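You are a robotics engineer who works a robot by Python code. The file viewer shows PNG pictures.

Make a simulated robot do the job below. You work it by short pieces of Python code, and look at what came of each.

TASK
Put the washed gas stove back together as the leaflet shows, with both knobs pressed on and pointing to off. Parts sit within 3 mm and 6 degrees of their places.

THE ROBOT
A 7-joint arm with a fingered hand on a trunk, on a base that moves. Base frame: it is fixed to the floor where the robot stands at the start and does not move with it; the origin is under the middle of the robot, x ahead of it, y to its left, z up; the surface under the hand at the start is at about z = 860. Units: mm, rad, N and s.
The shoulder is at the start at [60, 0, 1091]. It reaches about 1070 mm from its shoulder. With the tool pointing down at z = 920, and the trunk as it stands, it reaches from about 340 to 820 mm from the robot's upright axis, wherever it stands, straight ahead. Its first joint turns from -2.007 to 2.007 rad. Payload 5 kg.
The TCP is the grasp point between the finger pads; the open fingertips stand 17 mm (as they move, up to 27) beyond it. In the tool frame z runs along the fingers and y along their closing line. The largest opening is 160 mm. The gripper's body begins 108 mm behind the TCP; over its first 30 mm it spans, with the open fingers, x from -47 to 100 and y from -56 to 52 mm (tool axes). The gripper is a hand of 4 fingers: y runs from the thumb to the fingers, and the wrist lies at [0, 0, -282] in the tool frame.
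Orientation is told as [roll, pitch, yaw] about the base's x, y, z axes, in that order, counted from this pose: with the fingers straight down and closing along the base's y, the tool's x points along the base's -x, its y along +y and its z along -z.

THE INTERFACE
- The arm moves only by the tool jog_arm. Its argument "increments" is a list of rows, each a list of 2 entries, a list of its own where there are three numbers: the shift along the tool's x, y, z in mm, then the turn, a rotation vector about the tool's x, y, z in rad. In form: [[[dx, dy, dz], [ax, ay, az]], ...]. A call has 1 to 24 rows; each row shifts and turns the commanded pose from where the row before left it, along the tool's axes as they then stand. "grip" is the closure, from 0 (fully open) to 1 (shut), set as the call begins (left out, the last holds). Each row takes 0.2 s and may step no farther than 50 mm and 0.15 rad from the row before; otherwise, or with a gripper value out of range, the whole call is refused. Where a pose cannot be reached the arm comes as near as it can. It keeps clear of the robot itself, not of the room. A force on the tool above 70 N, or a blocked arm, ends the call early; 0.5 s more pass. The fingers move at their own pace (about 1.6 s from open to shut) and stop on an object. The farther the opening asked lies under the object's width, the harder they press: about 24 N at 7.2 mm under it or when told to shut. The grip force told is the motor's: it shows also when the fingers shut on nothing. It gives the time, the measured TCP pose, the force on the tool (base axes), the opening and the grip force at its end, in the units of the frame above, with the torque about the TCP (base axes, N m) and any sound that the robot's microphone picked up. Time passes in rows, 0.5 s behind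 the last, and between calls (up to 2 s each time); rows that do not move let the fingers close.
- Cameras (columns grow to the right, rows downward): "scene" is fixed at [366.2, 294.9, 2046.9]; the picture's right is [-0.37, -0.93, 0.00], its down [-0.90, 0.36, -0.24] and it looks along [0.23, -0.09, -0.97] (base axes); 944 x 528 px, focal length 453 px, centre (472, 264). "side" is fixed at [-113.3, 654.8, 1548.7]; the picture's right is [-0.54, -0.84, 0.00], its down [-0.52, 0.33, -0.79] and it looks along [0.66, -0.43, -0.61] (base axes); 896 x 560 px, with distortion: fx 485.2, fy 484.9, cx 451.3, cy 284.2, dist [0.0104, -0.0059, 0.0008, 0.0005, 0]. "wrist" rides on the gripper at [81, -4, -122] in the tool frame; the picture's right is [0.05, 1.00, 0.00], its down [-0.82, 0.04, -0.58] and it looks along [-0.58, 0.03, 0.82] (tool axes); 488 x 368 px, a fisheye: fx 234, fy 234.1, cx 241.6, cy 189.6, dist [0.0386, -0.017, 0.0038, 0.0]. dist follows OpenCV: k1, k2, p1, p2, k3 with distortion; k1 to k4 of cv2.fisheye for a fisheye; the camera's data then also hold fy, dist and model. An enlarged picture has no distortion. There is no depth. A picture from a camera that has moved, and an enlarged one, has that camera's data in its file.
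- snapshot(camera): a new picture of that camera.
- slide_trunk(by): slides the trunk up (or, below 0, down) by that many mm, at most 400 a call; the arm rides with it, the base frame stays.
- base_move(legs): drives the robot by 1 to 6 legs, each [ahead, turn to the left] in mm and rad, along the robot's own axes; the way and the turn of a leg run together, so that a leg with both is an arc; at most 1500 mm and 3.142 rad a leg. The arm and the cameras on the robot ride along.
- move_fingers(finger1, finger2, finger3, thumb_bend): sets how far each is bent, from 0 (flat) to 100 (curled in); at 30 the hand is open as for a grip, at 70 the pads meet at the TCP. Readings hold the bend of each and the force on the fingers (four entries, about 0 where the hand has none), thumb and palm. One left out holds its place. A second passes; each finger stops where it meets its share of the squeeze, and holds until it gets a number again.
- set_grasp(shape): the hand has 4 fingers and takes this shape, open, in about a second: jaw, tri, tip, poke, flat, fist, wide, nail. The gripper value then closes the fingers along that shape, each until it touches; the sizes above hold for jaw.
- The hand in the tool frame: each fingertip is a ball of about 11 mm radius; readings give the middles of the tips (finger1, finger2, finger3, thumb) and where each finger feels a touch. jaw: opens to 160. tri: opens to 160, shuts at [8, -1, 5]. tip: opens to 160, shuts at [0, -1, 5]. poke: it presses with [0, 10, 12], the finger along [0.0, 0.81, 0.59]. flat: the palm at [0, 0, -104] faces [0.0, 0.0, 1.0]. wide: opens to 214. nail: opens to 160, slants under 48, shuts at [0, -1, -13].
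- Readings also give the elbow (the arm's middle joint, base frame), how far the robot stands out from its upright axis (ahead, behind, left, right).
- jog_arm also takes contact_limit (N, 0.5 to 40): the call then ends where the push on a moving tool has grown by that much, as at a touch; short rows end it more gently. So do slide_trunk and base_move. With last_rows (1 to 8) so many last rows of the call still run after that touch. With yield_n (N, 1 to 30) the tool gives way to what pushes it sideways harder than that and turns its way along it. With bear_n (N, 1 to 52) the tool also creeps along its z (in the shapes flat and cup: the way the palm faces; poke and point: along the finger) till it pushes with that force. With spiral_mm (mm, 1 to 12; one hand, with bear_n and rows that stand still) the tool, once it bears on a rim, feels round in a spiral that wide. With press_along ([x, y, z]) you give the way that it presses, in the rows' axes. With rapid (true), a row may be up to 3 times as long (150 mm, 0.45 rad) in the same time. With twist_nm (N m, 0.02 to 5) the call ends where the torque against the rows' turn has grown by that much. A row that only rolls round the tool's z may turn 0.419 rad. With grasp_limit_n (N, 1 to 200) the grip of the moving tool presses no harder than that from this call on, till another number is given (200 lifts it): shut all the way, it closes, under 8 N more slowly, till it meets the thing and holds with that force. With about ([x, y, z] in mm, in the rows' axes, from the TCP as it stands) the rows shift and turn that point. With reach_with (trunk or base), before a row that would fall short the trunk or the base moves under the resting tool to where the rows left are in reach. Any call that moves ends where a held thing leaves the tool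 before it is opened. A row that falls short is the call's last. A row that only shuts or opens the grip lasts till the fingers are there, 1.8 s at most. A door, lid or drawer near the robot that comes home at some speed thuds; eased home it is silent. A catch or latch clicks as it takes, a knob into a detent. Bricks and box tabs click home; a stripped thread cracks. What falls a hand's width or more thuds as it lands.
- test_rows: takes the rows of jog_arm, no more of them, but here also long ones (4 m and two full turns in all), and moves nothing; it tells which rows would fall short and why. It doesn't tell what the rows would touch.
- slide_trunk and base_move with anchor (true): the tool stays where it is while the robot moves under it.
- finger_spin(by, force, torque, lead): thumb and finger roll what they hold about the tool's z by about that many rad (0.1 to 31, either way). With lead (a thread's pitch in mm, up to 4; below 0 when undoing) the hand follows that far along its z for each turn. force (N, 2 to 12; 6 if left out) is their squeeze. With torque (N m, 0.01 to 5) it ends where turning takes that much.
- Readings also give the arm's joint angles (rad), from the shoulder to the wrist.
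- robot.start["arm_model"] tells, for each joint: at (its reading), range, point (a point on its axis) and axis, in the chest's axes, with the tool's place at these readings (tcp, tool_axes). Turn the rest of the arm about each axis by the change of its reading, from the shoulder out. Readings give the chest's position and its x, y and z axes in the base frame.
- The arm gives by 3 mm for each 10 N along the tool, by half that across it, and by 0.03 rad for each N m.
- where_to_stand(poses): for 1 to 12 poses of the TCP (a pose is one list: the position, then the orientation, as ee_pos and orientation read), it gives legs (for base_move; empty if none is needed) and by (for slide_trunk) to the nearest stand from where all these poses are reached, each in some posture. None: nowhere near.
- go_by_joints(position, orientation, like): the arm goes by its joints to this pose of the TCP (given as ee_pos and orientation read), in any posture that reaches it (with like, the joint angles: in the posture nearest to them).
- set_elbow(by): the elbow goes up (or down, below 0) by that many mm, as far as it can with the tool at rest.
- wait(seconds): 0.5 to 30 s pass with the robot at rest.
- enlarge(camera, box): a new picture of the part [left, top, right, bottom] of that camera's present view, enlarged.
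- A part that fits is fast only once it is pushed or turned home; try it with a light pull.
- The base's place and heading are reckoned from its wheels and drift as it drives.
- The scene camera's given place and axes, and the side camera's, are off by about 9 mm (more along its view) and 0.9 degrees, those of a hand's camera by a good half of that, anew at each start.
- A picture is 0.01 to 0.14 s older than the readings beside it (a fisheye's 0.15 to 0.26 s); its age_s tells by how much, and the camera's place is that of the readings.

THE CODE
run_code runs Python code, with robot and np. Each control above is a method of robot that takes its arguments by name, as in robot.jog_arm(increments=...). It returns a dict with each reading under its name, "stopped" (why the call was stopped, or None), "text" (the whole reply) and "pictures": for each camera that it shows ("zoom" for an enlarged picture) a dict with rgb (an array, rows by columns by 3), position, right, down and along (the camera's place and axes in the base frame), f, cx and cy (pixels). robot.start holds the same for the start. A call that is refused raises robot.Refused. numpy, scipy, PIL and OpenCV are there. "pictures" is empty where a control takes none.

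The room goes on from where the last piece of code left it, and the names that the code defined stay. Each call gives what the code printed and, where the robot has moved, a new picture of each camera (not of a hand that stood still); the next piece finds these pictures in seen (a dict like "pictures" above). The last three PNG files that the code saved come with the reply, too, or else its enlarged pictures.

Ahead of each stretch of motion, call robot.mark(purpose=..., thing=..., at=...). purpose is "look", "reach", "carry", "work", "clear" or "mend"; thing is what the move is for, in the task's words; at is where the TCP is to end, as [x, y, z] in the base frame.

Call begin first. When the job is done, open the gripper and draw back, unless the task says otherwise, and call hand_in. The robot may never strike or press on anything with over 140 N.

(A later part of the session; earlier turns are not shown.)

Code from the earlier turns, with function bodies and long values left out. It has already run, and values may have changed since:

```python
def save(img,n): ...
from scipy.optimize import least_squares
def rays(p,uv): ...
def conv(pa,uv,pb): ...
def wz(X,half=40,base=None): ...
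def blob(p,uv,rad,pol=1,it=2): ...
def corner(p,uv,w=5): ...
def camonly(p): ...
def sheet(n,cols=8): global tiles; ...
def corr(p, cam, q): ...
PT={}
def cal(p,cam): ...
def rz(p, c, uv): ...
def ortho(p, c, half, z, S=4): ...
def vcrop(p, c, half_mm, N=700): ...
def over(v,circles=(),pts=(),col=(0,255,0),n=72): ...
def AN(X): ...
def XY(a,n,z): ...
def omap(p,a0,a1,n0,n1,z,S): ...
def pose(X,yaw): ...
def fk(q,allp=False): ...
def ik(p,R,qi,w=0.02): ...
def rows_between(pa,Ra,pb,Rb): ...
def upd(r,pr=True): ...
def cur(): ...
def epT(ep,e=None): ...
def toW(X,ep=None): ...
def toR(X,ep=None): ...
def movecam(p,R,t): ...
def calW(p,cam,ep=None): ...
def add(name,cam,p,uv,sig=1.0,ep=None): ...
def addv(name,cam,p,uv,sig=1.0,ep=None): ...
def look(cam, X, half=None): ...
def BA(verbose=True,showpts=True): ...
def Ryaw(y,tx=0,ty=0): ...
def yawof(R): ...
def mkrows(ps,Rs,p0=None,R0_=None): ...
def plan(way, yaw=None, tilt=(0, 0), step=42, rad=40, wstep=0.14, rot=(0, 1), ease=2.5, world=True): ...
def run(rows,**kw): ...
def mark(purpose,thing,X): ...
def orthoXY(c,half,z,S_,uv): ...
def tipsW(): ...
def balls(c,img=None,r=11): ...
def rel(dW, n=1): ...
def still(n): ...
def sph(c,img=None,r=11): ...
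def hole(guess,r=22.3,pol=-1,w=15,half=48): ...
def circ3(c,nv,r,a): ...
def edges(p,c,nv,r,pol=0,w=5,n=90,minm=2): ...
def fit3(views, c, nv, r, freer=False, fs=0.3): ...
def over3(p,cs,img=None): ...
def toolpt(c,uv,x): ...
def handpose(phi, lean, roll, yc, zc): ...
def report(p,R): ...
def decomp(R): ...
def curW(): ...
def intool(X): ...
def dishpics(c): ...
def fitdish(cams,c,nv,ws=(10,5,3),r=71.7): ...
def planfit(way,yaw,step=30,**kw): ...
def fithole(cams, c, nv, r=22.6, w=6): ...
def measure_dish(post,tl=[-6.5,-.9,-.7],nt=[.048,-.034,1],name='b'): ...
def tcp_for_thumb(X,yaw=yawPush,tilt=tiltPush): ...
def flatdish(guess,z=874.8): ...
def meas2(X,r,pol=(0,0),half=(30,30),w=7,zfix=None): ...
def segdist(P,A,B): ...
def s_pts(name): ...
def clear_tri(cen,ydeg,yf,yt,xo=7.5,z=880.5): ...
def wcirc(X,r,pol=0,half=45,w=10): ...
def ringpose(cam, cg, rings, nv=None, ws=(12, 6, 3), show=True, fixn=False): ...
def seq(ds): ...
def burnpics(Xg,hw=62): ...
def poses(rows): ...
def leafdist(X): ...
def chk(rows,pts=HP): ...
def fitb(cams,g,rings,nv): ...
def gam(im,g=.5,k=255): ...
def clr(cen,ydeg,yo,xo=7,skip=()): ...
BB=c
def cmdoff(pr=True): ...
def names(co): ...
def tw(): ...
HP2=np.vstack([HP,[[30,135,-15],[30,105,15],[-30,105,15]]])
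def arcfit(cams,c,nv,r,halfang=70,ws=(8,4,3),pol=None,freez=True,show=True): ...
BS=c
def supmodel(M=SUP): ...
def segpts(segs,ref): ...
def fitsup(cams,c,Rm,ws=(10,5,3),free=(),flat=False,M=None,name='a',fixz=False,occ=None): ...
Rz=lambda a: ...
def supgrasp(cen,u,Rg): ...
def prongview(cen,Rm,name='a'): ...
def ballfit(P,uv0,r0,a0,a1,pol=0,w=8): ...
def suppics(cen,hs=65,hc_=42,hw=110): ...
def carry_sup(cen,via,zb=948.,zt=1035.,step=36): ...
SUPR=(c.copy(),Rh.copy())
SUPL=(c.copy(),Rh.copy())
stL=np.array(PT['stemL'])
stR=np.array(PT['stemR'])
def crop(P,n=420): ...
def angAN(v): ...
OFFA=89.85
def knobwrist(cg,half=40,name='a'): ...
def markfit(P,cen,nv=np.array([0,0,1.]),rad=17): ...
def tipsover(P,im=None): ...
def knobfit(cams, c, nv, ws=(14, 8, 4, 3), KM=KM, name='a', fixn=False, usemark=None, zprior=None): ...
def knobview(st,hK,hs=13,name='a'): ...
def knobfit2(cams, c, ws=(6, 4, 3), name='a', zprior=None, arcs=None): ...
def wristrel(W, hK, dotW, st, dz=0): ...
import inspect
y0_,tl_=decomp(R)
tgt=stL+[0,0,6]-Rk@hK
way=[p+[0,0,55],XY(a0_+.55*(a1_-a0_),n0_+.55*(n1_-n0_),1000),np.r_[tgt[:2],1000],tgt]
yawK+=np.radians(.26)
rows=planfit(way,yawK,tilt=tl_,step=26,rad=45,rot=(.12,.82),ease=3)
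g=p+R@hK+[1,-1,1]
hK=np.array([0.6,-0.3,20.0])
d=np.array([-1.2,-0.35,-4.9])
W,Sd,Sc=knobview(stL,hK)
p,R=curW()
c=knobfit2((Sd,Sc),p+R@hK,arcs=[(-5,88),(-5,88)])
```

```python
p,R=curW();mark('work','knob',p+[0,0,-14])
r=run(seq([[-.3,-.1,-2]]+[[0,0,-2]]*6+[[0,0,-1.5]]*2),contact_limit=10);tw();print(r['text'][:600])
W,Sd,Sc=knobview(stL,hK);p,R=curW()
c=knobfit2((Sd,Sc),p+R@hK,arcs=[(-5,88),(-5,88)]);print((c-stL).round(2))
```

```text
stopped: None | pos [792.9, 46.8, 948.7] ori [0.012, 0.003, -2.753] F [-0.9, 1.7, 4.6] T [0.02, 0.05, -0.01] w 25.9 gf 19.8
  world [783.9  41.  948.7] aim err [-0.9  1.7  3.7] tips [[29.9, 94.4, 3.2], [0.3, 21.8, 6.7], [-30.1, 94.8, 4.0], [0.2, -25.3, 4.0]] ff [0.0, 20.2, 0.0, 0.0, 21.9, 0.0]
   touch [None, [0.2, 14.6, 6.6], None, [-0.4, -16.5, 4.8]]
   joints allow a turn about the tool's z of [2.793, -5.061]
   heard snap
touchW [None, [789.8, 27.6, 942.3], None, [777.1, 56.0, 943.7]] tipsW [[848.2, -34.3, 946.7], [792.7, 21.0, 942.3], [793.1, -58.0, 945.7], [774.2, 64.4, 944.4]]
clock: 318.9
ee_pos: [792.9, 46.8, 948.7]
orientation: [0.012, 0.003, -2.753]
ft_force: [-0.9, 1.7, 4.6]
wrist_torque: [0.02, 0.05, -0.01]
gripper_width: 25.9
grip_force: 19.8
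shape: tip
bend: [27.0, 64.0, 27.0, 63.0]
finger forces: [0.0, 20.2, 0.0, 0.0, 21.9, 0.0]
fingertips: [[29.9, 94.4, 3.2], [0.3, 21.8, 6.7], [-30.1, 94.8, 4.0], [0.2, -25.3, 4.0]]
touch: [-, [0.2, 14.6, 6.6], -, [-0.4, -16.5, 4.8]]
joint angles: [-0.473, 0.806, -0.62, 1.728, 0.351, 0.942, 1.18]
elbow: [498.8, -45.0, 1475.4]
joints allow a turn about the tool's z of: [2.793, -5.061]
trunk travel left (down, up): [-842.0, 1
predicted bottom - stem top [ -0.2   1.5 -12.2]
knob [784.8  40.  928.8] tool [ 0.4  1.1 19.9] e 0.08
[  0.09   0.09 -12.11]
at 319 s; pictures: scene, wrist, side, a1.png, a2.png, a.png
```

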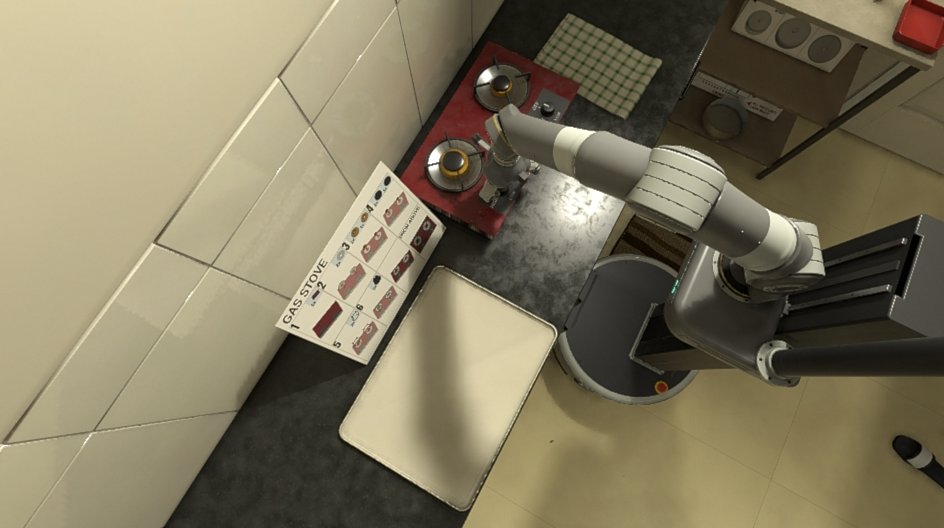

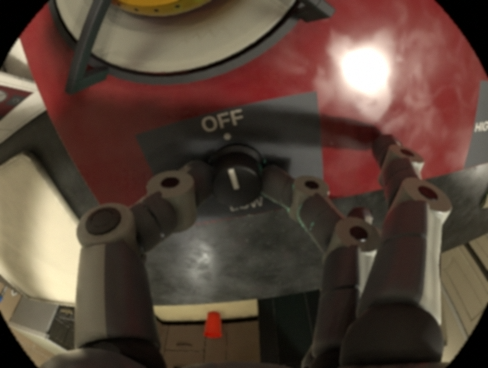

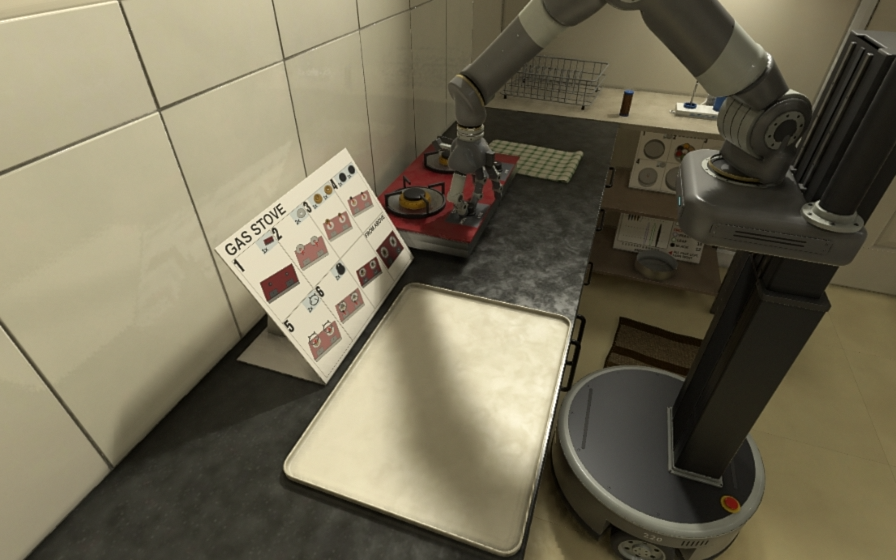

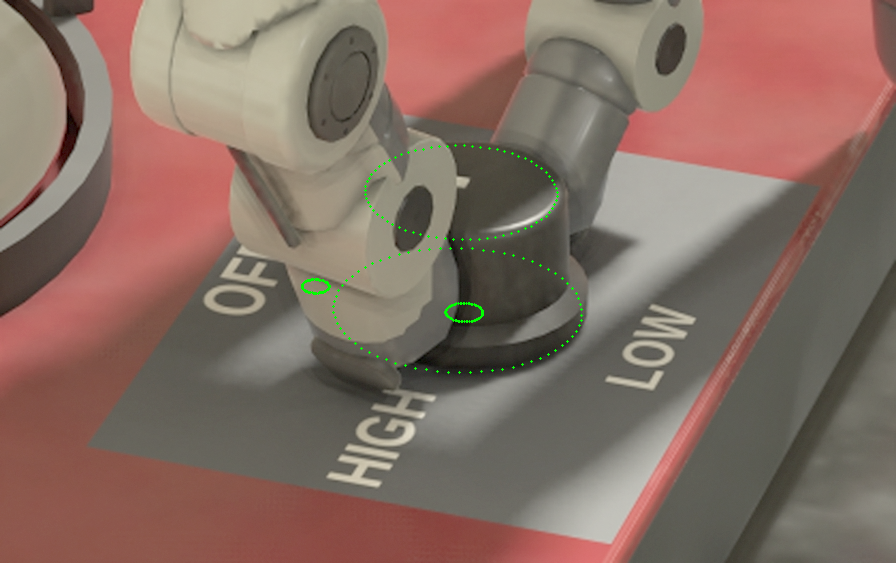

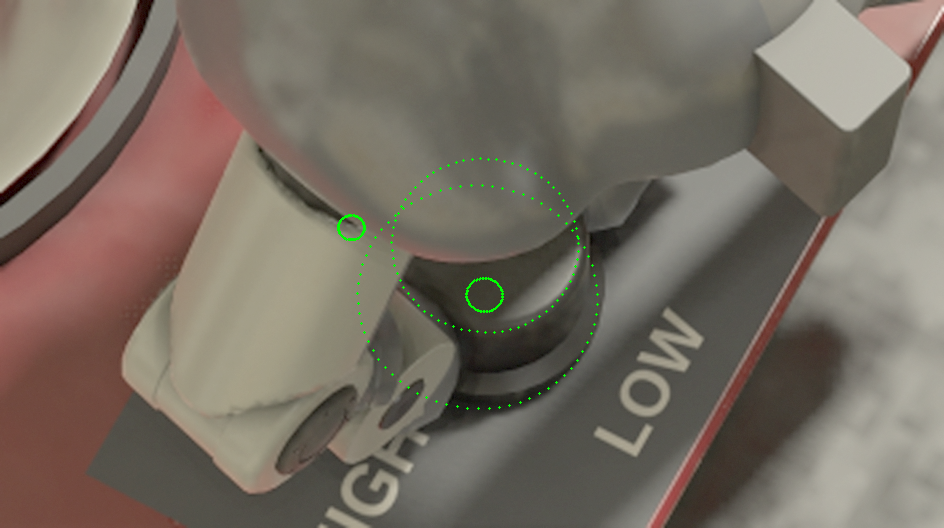

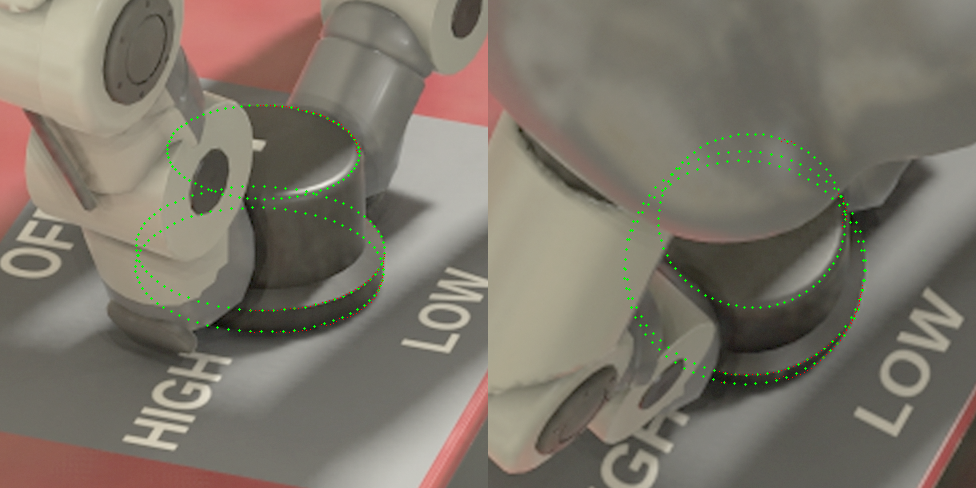

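```python
o=cmdoff();print(o)
up=max(3.8,min(5.5,-o[2]+2.2));print(up)
r=run(seq([[0,0,up/3]]*3+[[0,0,0]]*3));tw()
W,Sd,Sc=knobview(stL,hK);p,R=curW()
c=knobfit2((Sd,Sc),np.r_[stL[:2],928.8],arcs=[(-5,88),(-5,88)]);print((c-stL).round(2))
wristrel(W,R.T@(c-p),np.array(PT['dotL']),stL,.7)
```

```text
[[ 1.6 -1.7 -3.7]
 [ 0.5 -1.7 -2.3]
 [ 1.  -1.6 -2.7]
 [ 0.5 -1.2 -2.4]]
[ 0.9108365  -1.57256697 -2.78265145]
4.982651454639478
stopped: None | pos [793.7, 45.8, 949.7] ori [0.013, -0.001, -2.751] F [-0.3, -1.8, -3.7] T [-0.03, -0.02, -0.01] w 25.7 gf 20.5
  world [784.7  40.1 949.7] aim err [ 0.8 -1.  -4. ] tips [[29.9, 94.4, 3.2], [0.3, 21.8, 6.7], [-30.1, 94.8, 4.0], [0.2, -25.3, 4.0]] ff [0.1, 18.9, 0.0, 0.0, 19.3, 0.1]
   mean force [-0.07, 0.04, -3.39]
   touch [None, [0.1, 15.4, 6.7], None, [-0.2, -16.8, 4.4]]
   joints allow a turn about the tool's z of [2.793, -5.061]
touchW [None, [790.8, 25.8, 943.2], None, [777.9, 55.4, 945.1]] tipsW [[849.1, -35.1, 947.7], [793.5, 20.0, 943.3], [794.1, -59.0, 947.0], [775.0, 63.4, 945.4]]
predicted bottom - stem top [  0.5   0.4 -11.2]
knob [784.5  40.1 929.1] tool [-0.1 -0.4 20.6] e 0.09
[ -0.14   0.19 -11.82]
wrist: knob-stem [0.15 0.32] mark 89.9 [14.5  3.2] dot err [-1.7  0.7 -0.7] area 14.8 tool [-1.1 -1.3 -1.5]
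at 320 s; pictures: scene, wrist, side, a1.png, a2.png, a.png
```

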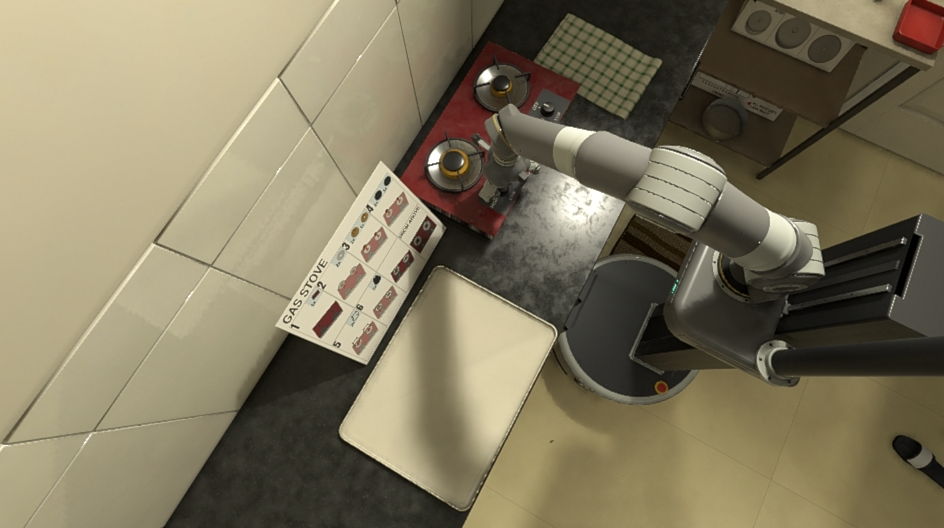

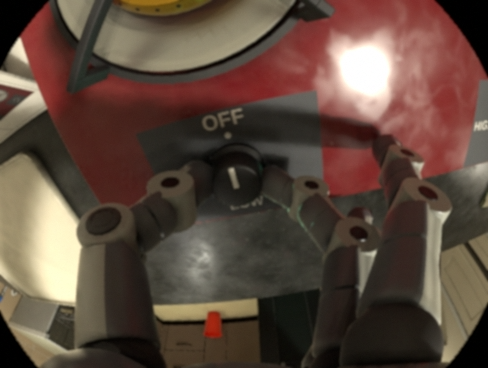

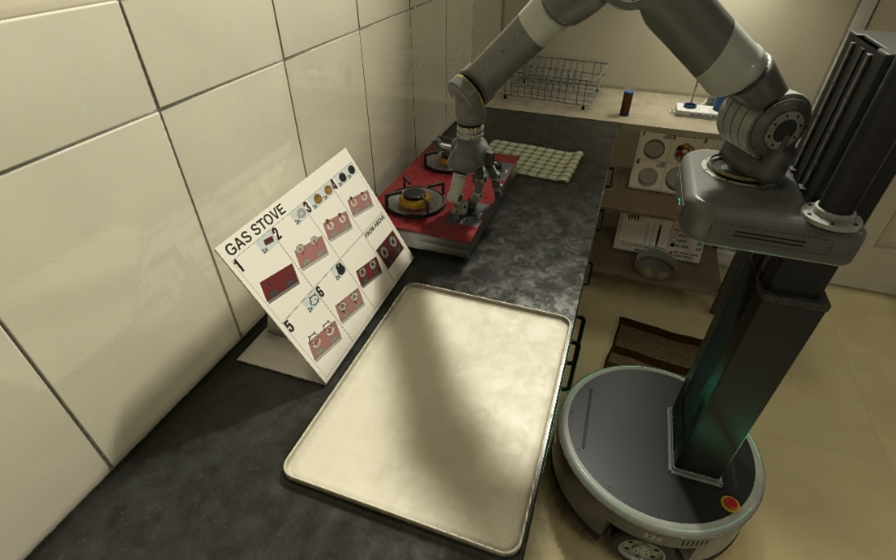

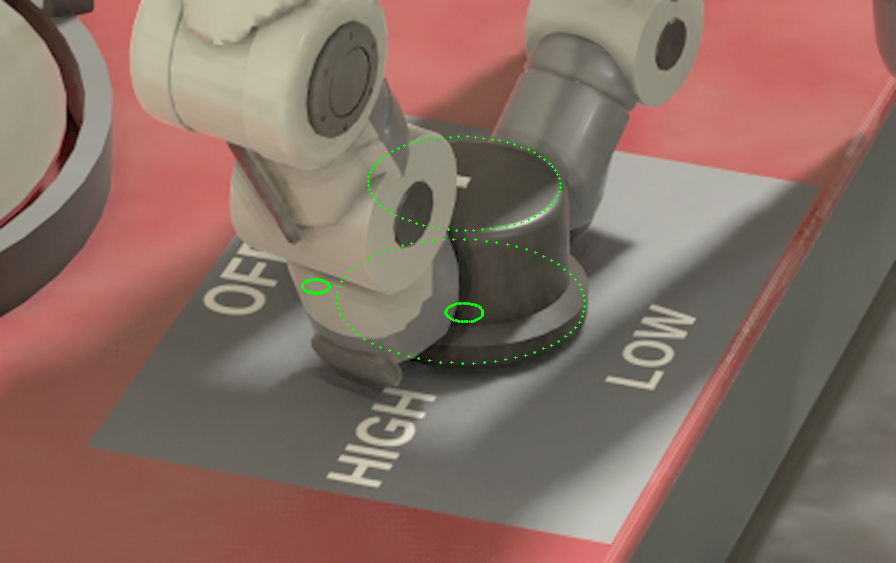

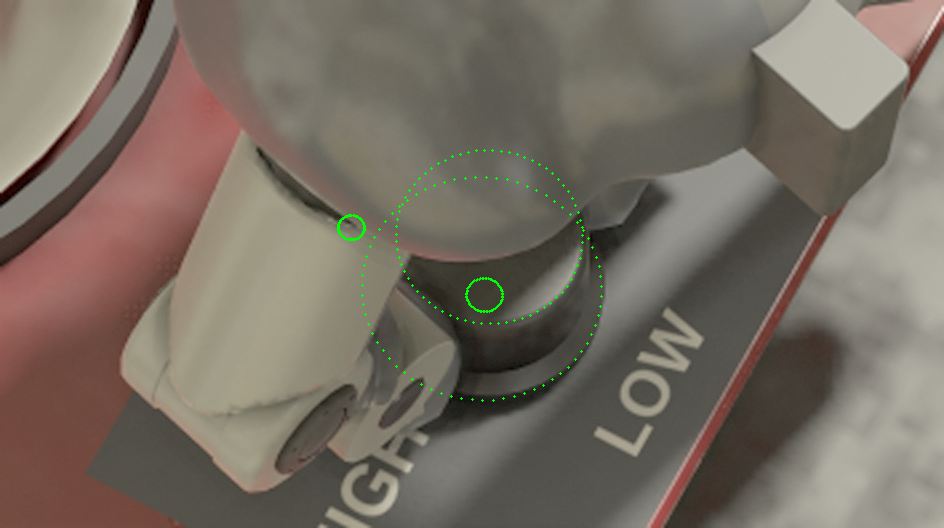

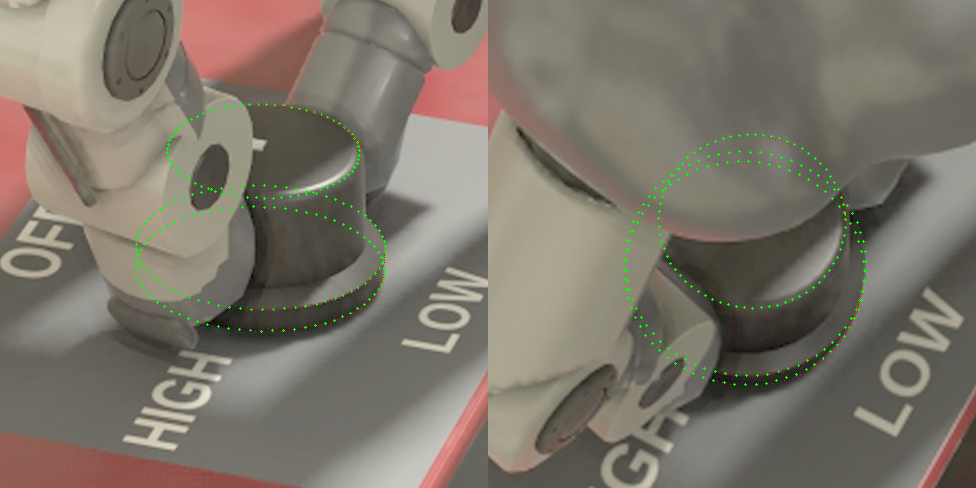

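```python
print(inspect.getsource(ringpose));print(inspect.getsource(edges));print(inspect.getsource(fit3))
Bc=calW(look('scene',BB+[0,0,3],14),'scene');Bs=calW(look('side',BB+[0,0,0],18),'side')
save(gam(Bc['rgb'],.6),'a');save(gam(Bs['rgb'],.6),'b')
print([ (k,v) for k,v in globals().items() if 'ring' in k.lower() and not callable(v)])
```

```text
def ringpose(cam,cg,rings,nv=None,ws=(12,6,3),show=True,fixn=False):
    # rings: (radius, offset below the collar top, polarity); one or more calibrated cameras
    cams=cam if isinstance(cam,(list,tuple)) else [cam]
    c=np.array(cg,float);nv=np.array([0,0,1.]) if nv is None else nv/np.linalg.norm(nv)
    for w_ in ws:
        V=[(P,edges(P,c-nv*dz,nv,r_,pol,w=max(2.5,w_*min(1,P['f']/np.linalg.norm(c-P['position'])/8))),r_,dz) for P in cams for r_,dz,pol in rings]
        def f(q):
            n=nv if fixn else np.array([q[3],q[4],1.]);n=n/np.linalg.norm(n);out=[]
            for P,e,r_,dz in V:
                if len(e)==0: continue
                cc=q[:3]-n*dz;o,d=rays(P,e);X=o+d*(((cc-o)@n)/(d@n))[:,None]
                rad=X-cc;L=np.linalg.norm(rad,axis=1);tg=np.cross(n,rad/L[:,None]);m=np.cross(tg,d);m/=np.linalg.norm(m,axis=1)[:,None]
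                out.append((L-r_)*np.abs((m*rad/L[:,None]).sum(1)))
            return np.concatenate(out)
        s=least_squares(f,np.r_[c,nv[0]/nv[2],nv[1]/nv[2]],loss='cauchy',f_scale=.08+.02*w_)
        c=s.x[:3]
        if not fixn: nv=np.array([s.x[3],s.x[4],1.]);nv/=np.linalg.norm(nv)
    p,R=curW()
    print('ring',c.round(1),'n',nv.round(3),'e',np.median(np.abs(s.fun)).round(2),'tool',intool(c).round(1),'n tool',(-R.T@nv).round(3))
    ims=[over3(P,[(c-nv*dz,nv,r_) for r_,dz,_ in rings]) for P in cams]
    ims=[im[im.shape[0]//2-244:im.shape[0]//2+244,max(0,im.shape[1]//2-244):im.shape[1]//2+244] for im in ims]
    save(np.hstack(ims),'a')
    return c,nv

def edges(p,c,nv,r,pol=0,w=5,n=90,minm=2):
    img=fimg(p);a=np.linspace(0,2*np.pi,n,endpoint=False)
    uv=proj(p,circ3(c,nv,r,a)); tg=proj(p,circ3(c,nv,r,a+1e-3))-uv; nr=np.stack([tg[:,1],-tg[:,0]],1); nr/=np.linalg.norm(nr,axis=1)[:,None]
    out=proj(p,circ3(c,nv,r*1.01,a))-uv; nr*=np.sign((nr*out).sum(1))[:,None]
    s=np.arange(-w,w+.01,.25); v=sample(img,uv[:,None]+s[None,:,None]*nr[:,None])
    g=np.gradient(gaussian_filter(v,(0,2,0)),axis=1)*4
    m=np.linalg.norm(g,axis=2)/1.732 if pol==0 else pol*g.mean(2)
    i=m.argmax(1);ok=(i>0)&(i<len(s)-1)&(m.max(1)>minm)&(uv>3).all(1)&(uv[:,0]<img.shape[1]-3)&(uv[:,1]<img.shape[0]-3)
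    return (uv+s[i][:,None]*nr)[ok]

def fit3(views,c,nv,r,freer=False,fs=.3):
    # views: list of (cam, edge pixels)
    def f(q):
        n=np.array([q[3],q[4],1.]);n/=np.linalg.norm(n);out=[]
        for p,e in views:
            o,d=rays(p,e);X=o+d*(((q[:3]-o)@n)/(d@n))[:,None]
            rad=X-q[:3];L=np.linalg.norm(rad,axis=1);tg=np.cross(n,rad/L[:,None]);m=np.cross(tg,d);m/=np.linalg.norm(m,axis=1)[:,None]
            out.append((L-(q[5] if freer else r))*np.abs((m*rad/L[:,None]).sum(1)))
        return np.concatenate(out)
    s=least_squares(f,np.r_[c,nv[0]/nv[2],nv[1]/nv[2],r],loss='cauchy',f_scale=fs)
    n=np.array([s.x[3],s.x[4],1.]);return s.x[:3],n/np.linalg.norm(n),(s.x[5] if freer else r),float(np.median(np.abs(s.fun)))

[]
at 320 s; pictures: a.png, b.png
```

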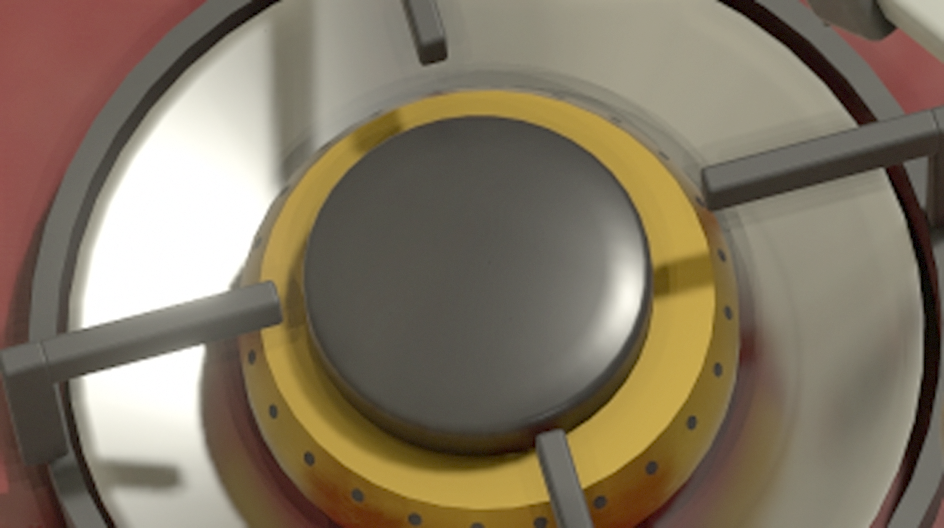

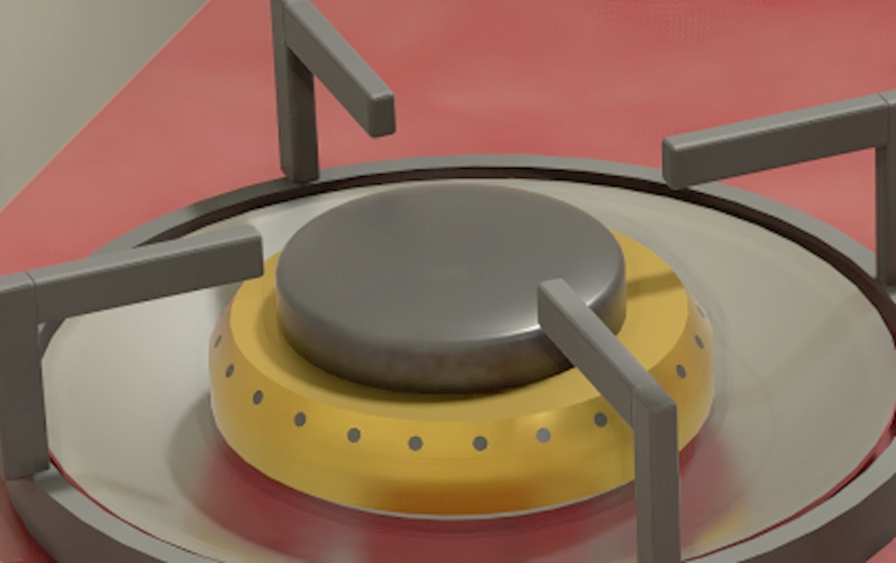

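```python
def fitring(cams,c,r_,arcs,ws=(8,5,3),freer=True,zfix=None,pol=0):
    c=np.array(c,float);nv=np.array([0,0,1.])
    for w_ in ws:
        V=[]
        for P,arc in zip(cams,arcs):
            e=edges(P,c,nv,r_,pol,w=w_,n=240,minm=1.0)
            o,d=rays(P,e);X=o+d*(((c-o)@nv)/(d@nv))[:,None];u_=P['position']-c;u_[2]=0;u_/=np.linalg.norm(u_);rt=np.cross(nv,u_)
            an=np.abs(np.degrees(np.arctan2((X-c)@rt,(X-c)@u_)));V.append((P,e[(an>=arc[0])&(an<=arc[1])]))
        def f(q):
            out=[];cc=np.r_[q[:2],q[2] if zfix is None else zfix];rr=q[3] if freer else r_
            for P,e in V:
                o,d=rays(P,e);X=o+d*(((cc-o)@nv)/(d@nv))[:,None]
                rad=X-cc;L=np.linalg.norm(rad,axis=1);tg=np.cross(nv,rad/L[:,None]);m=np.cross(tg,d);m/=np.linalg.norm(m,axis=1)[:,None]
                out.append((L-rr)*np.abs((m*rad/L[:,None]).sum(1)))
            return np.concatenate(out)
        s=least_squares(f,np.r_[c,r_],loss='cauchy',f_scale=.12);c=np.r_[s.x[:2],s.x[2] if zfix is None else zfix]
        if freer: r_=s.x[3]
    return c,r_,np.median(np.abs(s.fun)),V
def tri2(uv1,uv2,P,Q):
    o1,d1=rays(P,np.array([uv1],float));o2,d2=rays(Q,np.array([uv2],float));A=np.stack([d1[0],-d2[0]],1);t=np.linalg.lstsq(A,o2-o1,rcond=None)[0];return (o1+d1[0]*t[0]+o2+d2[0]*t[1])/2
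print(tri2((488,300),(459,314),Bc,Bs), Bc['f']/np.linalg.norm(BB-Bc['position']), Bs['f']/np.linalg.norm(BB-Bs['position']))
res={}
for nm,g,r_,arcs in (('burntop',tri2((488,300),(459,314),Bc,Bs),35.3,[(0,180),(0,120)]),('capbot',np.r_[897.6,132.8,951.5],27,[(0,85),(0,85)]),('captop',np.r_[897.6,132.8,959],26.5,[(95,180),(95,180)])):
    c_,rr,e_,V=fitring((Bc,Bs),g,r_,arcs);res[nm]=(c_,rr,V);print(nm,c_.round(2),round(rr,2),round(e_,2),(c_-PT['postL'])[:2].round(2))
for P,nm in((Bc,'a'),(Bs,'b')):
    im=over3({**P,'rgb':gam(P['rgb'],.6)},[(v[0],[0,0,1],v[1]) for v in res.values()])
    for v in res.values():
        for P2,e in v[2]:
            if P2 is P:
                for q in e: im[int(q[1]),int(q[0])]=(255,0,0)
    save(im,nm)
```

```text
[897.94527482 131.44886259 950.11277316] 5.873567204734601 5.916773081386528
burntop [898.41 131.24 949.63] 33.59 0.2 [0.52 0.63]
capbot [898.54 132.5  950.67] 28.87 0.06 [0.65 1.89]
captop [898.08 132.83 959.96] 28.22 0.03 [0.19 2.22]
at 320 s; pictures: a.png, b.png
```

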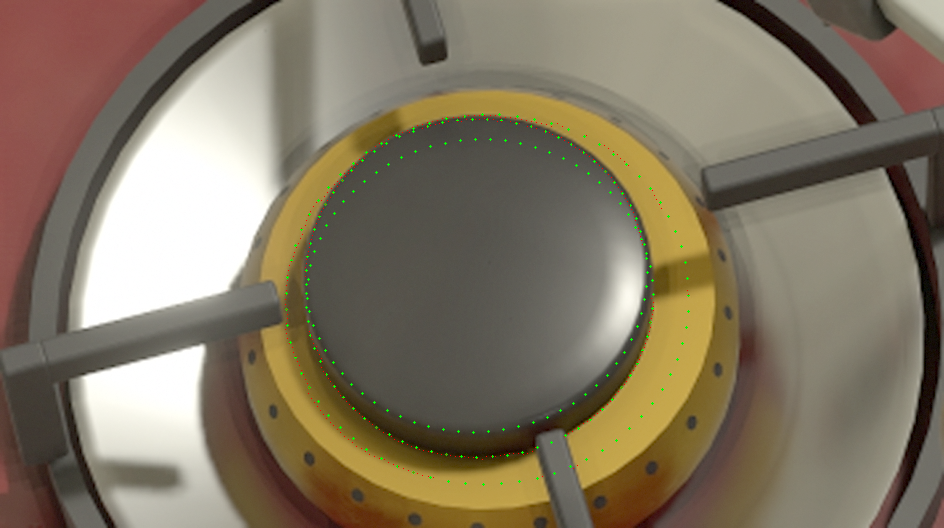

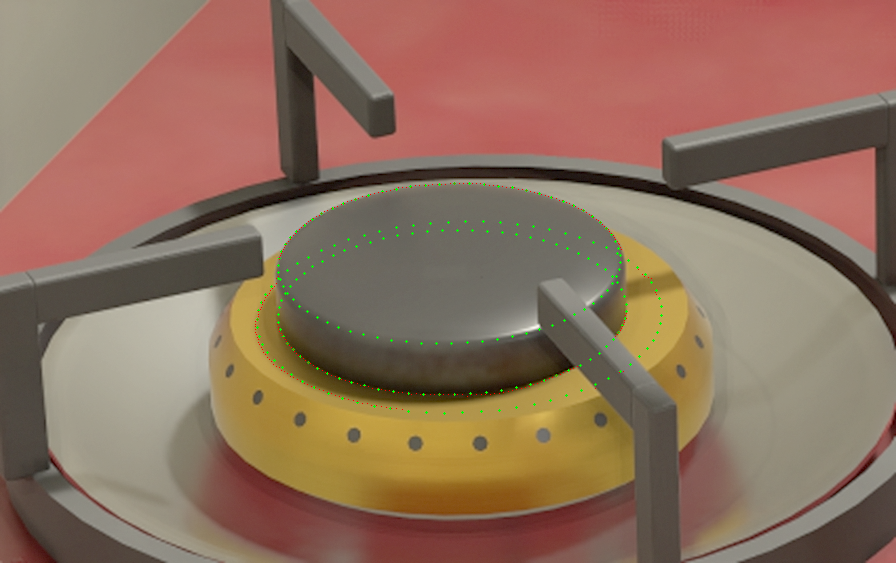

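```python
p,R=curW();mark('clear','knob',p+[0,0,38])
r=run(seq([[0,0,-1],[0,0,0],[0,0,0],[0,0,3],[0,0,9],[0,0,14],[0,0,13]]),grip=0.68);tw()
p,R=curW();end=XY(470,470,1085)
rows=planfit([p+[0,0,45],end],None,tilt=None,step=30,rad=45,ease=2.5)
print(robot.test_rows(increments=rows)['text']);chk(rows,HP2)
```

```text
stopped: None | pos [792.8, 44.3, 989.3] ori [0.014, 0.0, -2.754] F [-0.2, -0.3, -0.2] T [-0.01, 0.01, -0.01] w 51.7 gf 0.0
  world [783.8  38.5 989.3] aim err [-0.9 -1.5  1.6] tips [[30.7, 124.2, -15.5], [0.5, 36.4, 7.1], [-29.7, 123.6, -15.6], [-0.2, -38.0, 3.9]] ff [0.0, 0.0, 0.1, 0.1, 0.1, 0.0]
   joints allow a turn about the tool's z of [2.967, -5.061]
touchW [] tipsW [[860.3, -63.7, 1006.5], [798.4, 5.1, 982.7], [804.4, -86.7, 1006.6], [768.9, 73.4, 984.9]]
rows 9 step 30.0
every row is in reach
fingertips at the last pose, as now bent (base frame): [[745.0, -166.0, 1102.0], [684.0, -96.0, 1080.0], [690.0, -188.0, 1102.0], [656.0, -27.0, 1081.0]]
leaflet 153.0 wall 214.2
at 322 s; pictures: scene, wrist, side
```

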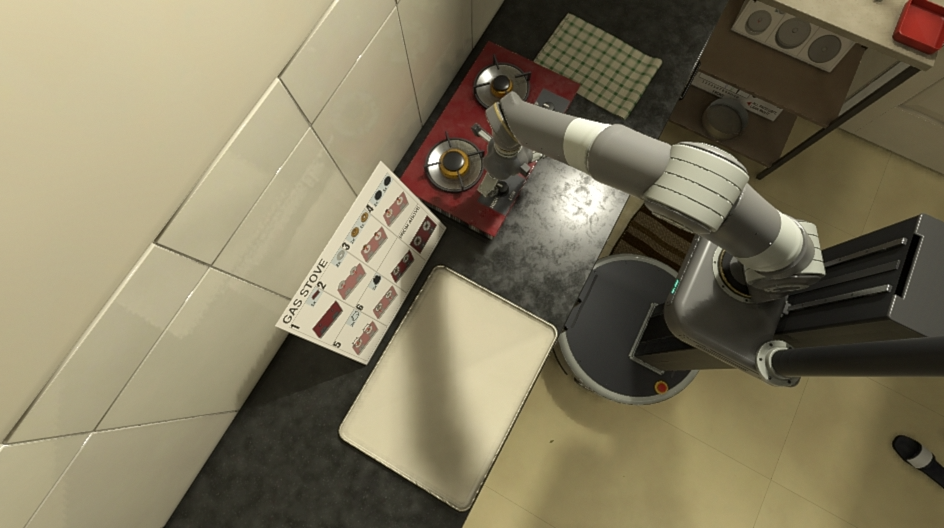

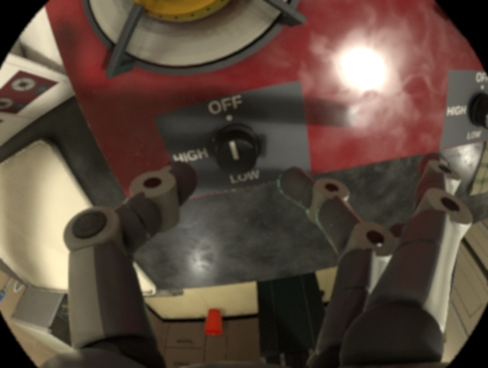

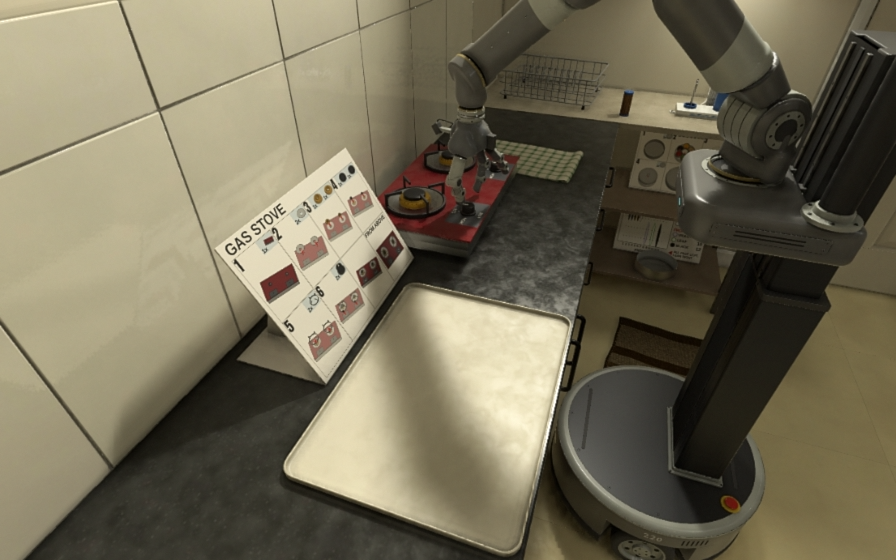

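```python
cen,ax,W=knobwrist(np.r_[stL[:2],950.9])
mark('clear','gas stove',end)
r=run(rows,grip=0.0)
```

```text
wrist: top centre [782.2  39.7 950.9] tool [-1.  -2.2 38.4] mark 89.7 [14.4  3.2]
stopped: None | pos [669.7, -63.2, 1084.5] ori [0.013, 0.001, -2.751] F [0.1, -0.2, -0.2] T [0.02, 0.02, 0.01] w 159.7 gf 0.0
  world [ 661.9  -70.4 1084.5] aim err [ 1.   0.3 -0.5] tips [[30.7, 124.2, -15.5], [-0.6, 90.1, 6.5], [-29.7, 123.6, -15.6], [-0.2, -93.3, 4.0]] ff [0.0, 0.0, 0.0, 0.1, 0.0, 0.0]
   joints allow a turn about the tool's z of [3.491, -4.538]
at 324 s; pictures: scene, wrist, side, a.png
```

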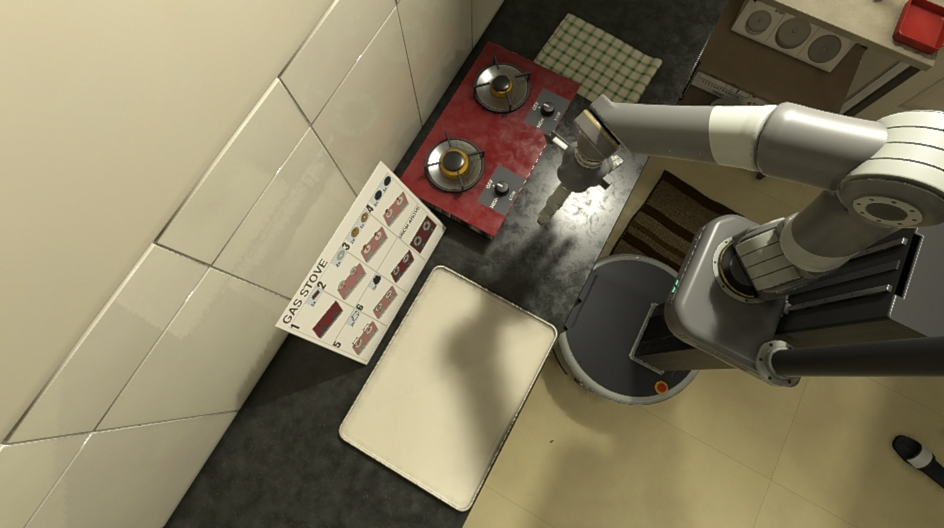

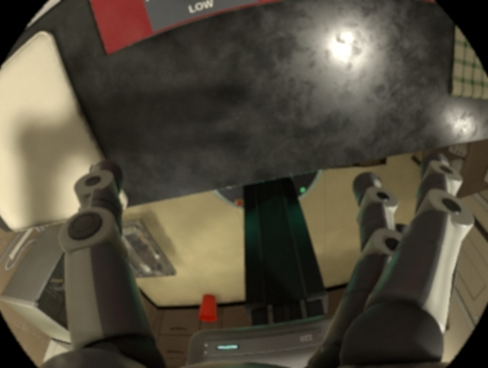

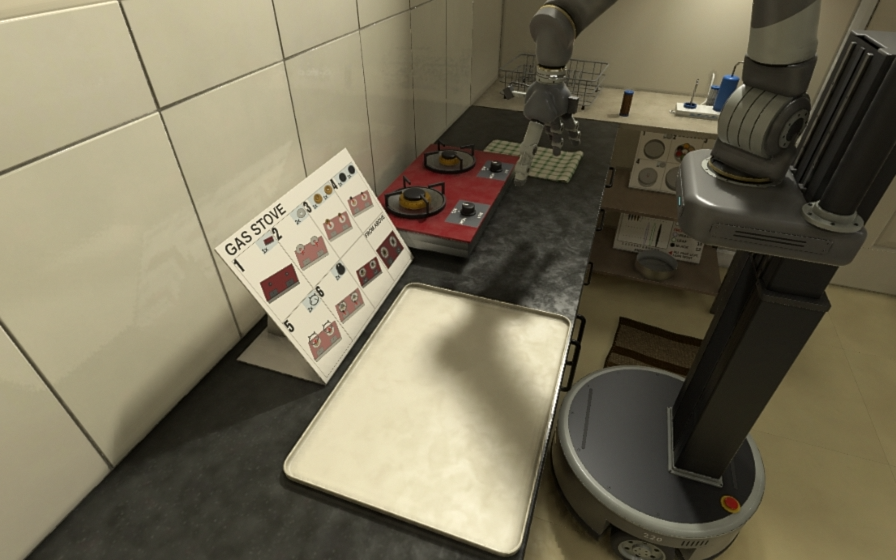

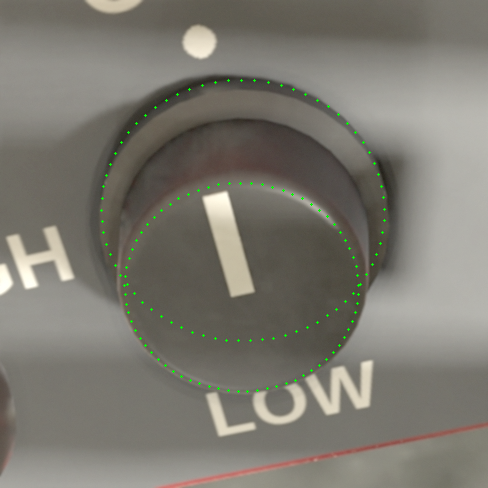

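```python
for nm,st in (('L',stL),('R',stR)):
    top=np.r_[st[:2],950.9]
    Sc=calW(look('scene',top-[0,0,8],14),'scene');Sd=calW(look('side',top-[0,0,10],12),'side')
    c=knobfit2((Sd,Sc),np.r_[st[:2],928.8],name='k');m=markfit(Sc,top,rad=16.5)
    print(nm,'knob off',(c-st)[:2].round(1),'z',c[2].round(1),'mark',angAN(m[1]).round(1),'off at',OFFA)
Rc=calW(look('scene',BS+[0,0,3],14),'scene');Rs_=calW(look('side',BS,16),'side')
Bc=calW(look('scene',BB+[0,0,3],14),'scene');Bs=calW(look('side',BB+[0,0,0],18),'side')
c_,rr,e_,V=fitring((Bc,Bs),np.r_[898.1,132.8,960],28.2,[(95,180),(95,180)]);print('big cap',c_.round(1),round(rr,1),round(e_,2),(c_-PT['postL'])[:2].round(1))
best=min((fitring((Rc,Rs_),np.r_[BS[:2],960],r0_,[(95,180),(95,180)]) for r0_ in (19,20,21,22,23,24)),key=lambda t:t[2]);c_,rr,e_,V=best;print('small cap',c_.round(1),round(rr,1),round(e_,2),(c_-PT['postR'])[:2].round(1))
print(SUPL,SUPR)
mid=(BB+BS)/2-[25,20,10]
A=look('scene',mid,105);B=look('side',mid,80)
save(gam(A['rgb'],.7),'a');save(gam(B['rgb'],.7),'b')
L=robot.enlarge(camera='side',box=[230,140,430,380])['pictures']['zoom'];save(L['rgb'],'c')
```

```text
knob [784.5  40.2 929.2] tool [155.9 -55.8 154.7] e 0.08
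L knob off [-0.2  0.3] z 929.2 mark 90.0 off at 89.85
knob [ 952.8 -170.9  929.1] tool [228.2 204.3 158.3] e 0.09
R knob off [-0.2  0.3] z 929.1 mark 90.3 off at 89.85
big cap [898.6 132.4 959.4] 28.6 0.05 [0.7 1.8]
small cap [-111.5  656.2 1547.7] 0.0 0.0 [-1177.5   736.6]
(cams, c, Rm, ws=(10, 5, 3), free=(), flat=False, M=None, name='a', fixz=False, occ=None)
(array([897.41677239, 129.95445126, 927.65312199]), array([[ 0.11545406, -0.99331281,  0.00014581],
       [ 0.99331181,  0.11545373, -0.00144229],
       [ 0.00141581,  0.00031135,  0.99999895]])) (array([1066.50222538,  -80.13978517,  927.51752756]), array([[ 0.12072542, -0.99268301,  0.00241145],
       [ 0.99268513,  0.12072188, -0.00156697],
       [ 0.00126439,  0.00258299,  0.99999586]]))
at 324 s; pictures: a.png, b.png, c.png
```

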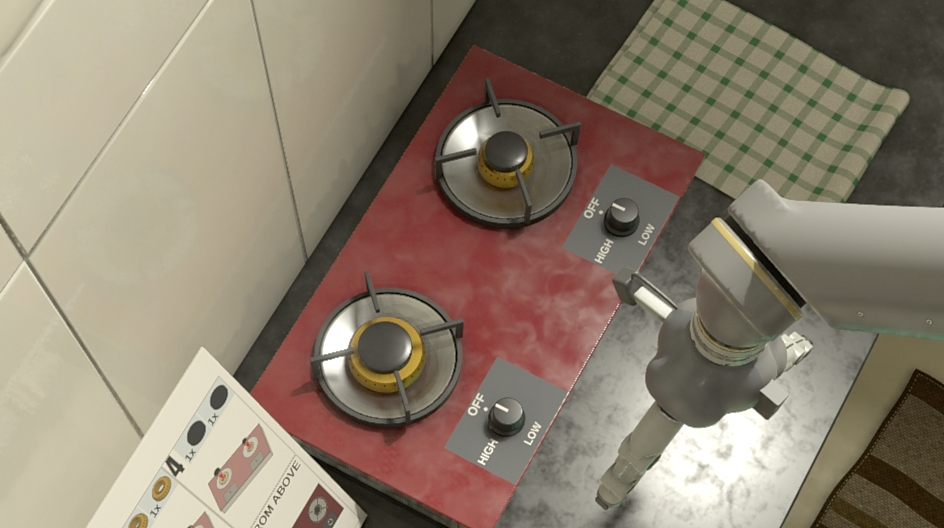

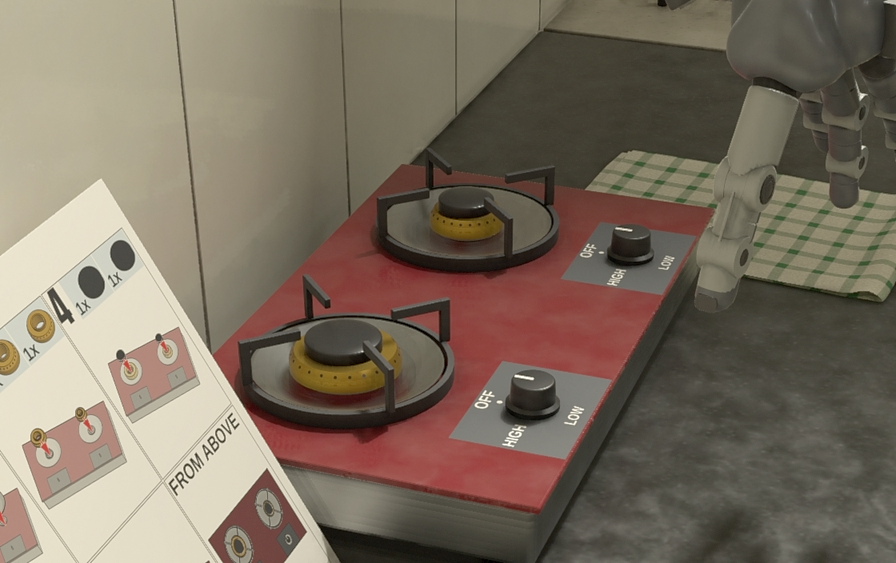

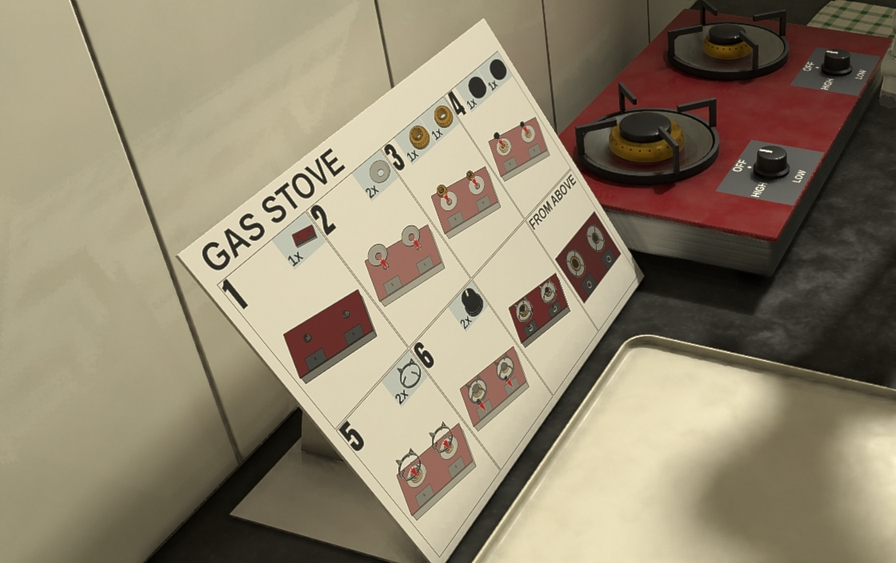

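```python
outs=[]
for r0_ in (19,20,21,22,23,24,25):
    try:
        t=fitring((Rc,Rs_),np.r_[BS[:2],959.6],r0_,[(95,180),(95,180)],zfix=959.6)
        if 15<t[1]<28 and np.linalg.norm(t[0][:2]-BS[:2])<6: outs.append(t)
    except Exception as e: pass
c_,rr,e_,V=min(outs,key=lambda t:t[2]);print('small cap',c_.round(1),round(rr,1),round(e_,2),(c_-PT['postR'])[:2].round(1))
ims=[over3({**P,'rgb':gam(P['rgb'],.6)},[(c_,[0,0,1],rr)]) for P in (Rc,Rs_)]
for nm,SU,po in (('L',SUPL,PT['postL']),('R',SUPR,PT['postR'])):
    cams=(calW(look('side',SU[0]+[0,0,20],42),'side'),calW(look('scene',SU[0]+[0,0,20],42),'scene'))
    o=fitsup(cams,SU[0],SU[1],name='k');print(nm,(o[0]-po)[:2].round(1),o[0][2].round(1),angAN(o[1][:,0]).round(1),o[1][:,2].round(3))
save(np.hstack([im[im.shape[0]//2-244:im.shape[0]//2+244,im.shape[1]//2-244:im.shape[1]//2+244] for im in ims]),'a')
L=robot.enlarge(camera='side',box=[370,222,412,272])['pictures']['zoom'];save(gam(L['rgb'],.7),'b')
L=robot.enlarge(camera='scene',box=[400,208,446,256])['pictures']['zoom'];save(gam(L['rgb'],.7),'c')
```

```text
small cap [1066.6  -78.9  959.6] 23.3 0.08 [0.6 1.5]
sup [899.2 129.4 923.9] AN [463.9 781. ] ang 134.54 n [-0.004  0.     1.   ] e 0.32 [250, 382] {}
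L [ 1.3 -1.3] 923.9 134.5 [-0.004  0.     1.   ]
sup [1068.5  -81.2  924.4] AN [734.  780.6] ang 134.25 n [0.    0.001 1.   ] e 0.35 [277, 319] {}
R [ 2.4 -0.8] 924.4 134.2 [0.    0.001 1.   ]
at 324 s; pictures: a.png, b.png, c.png
```

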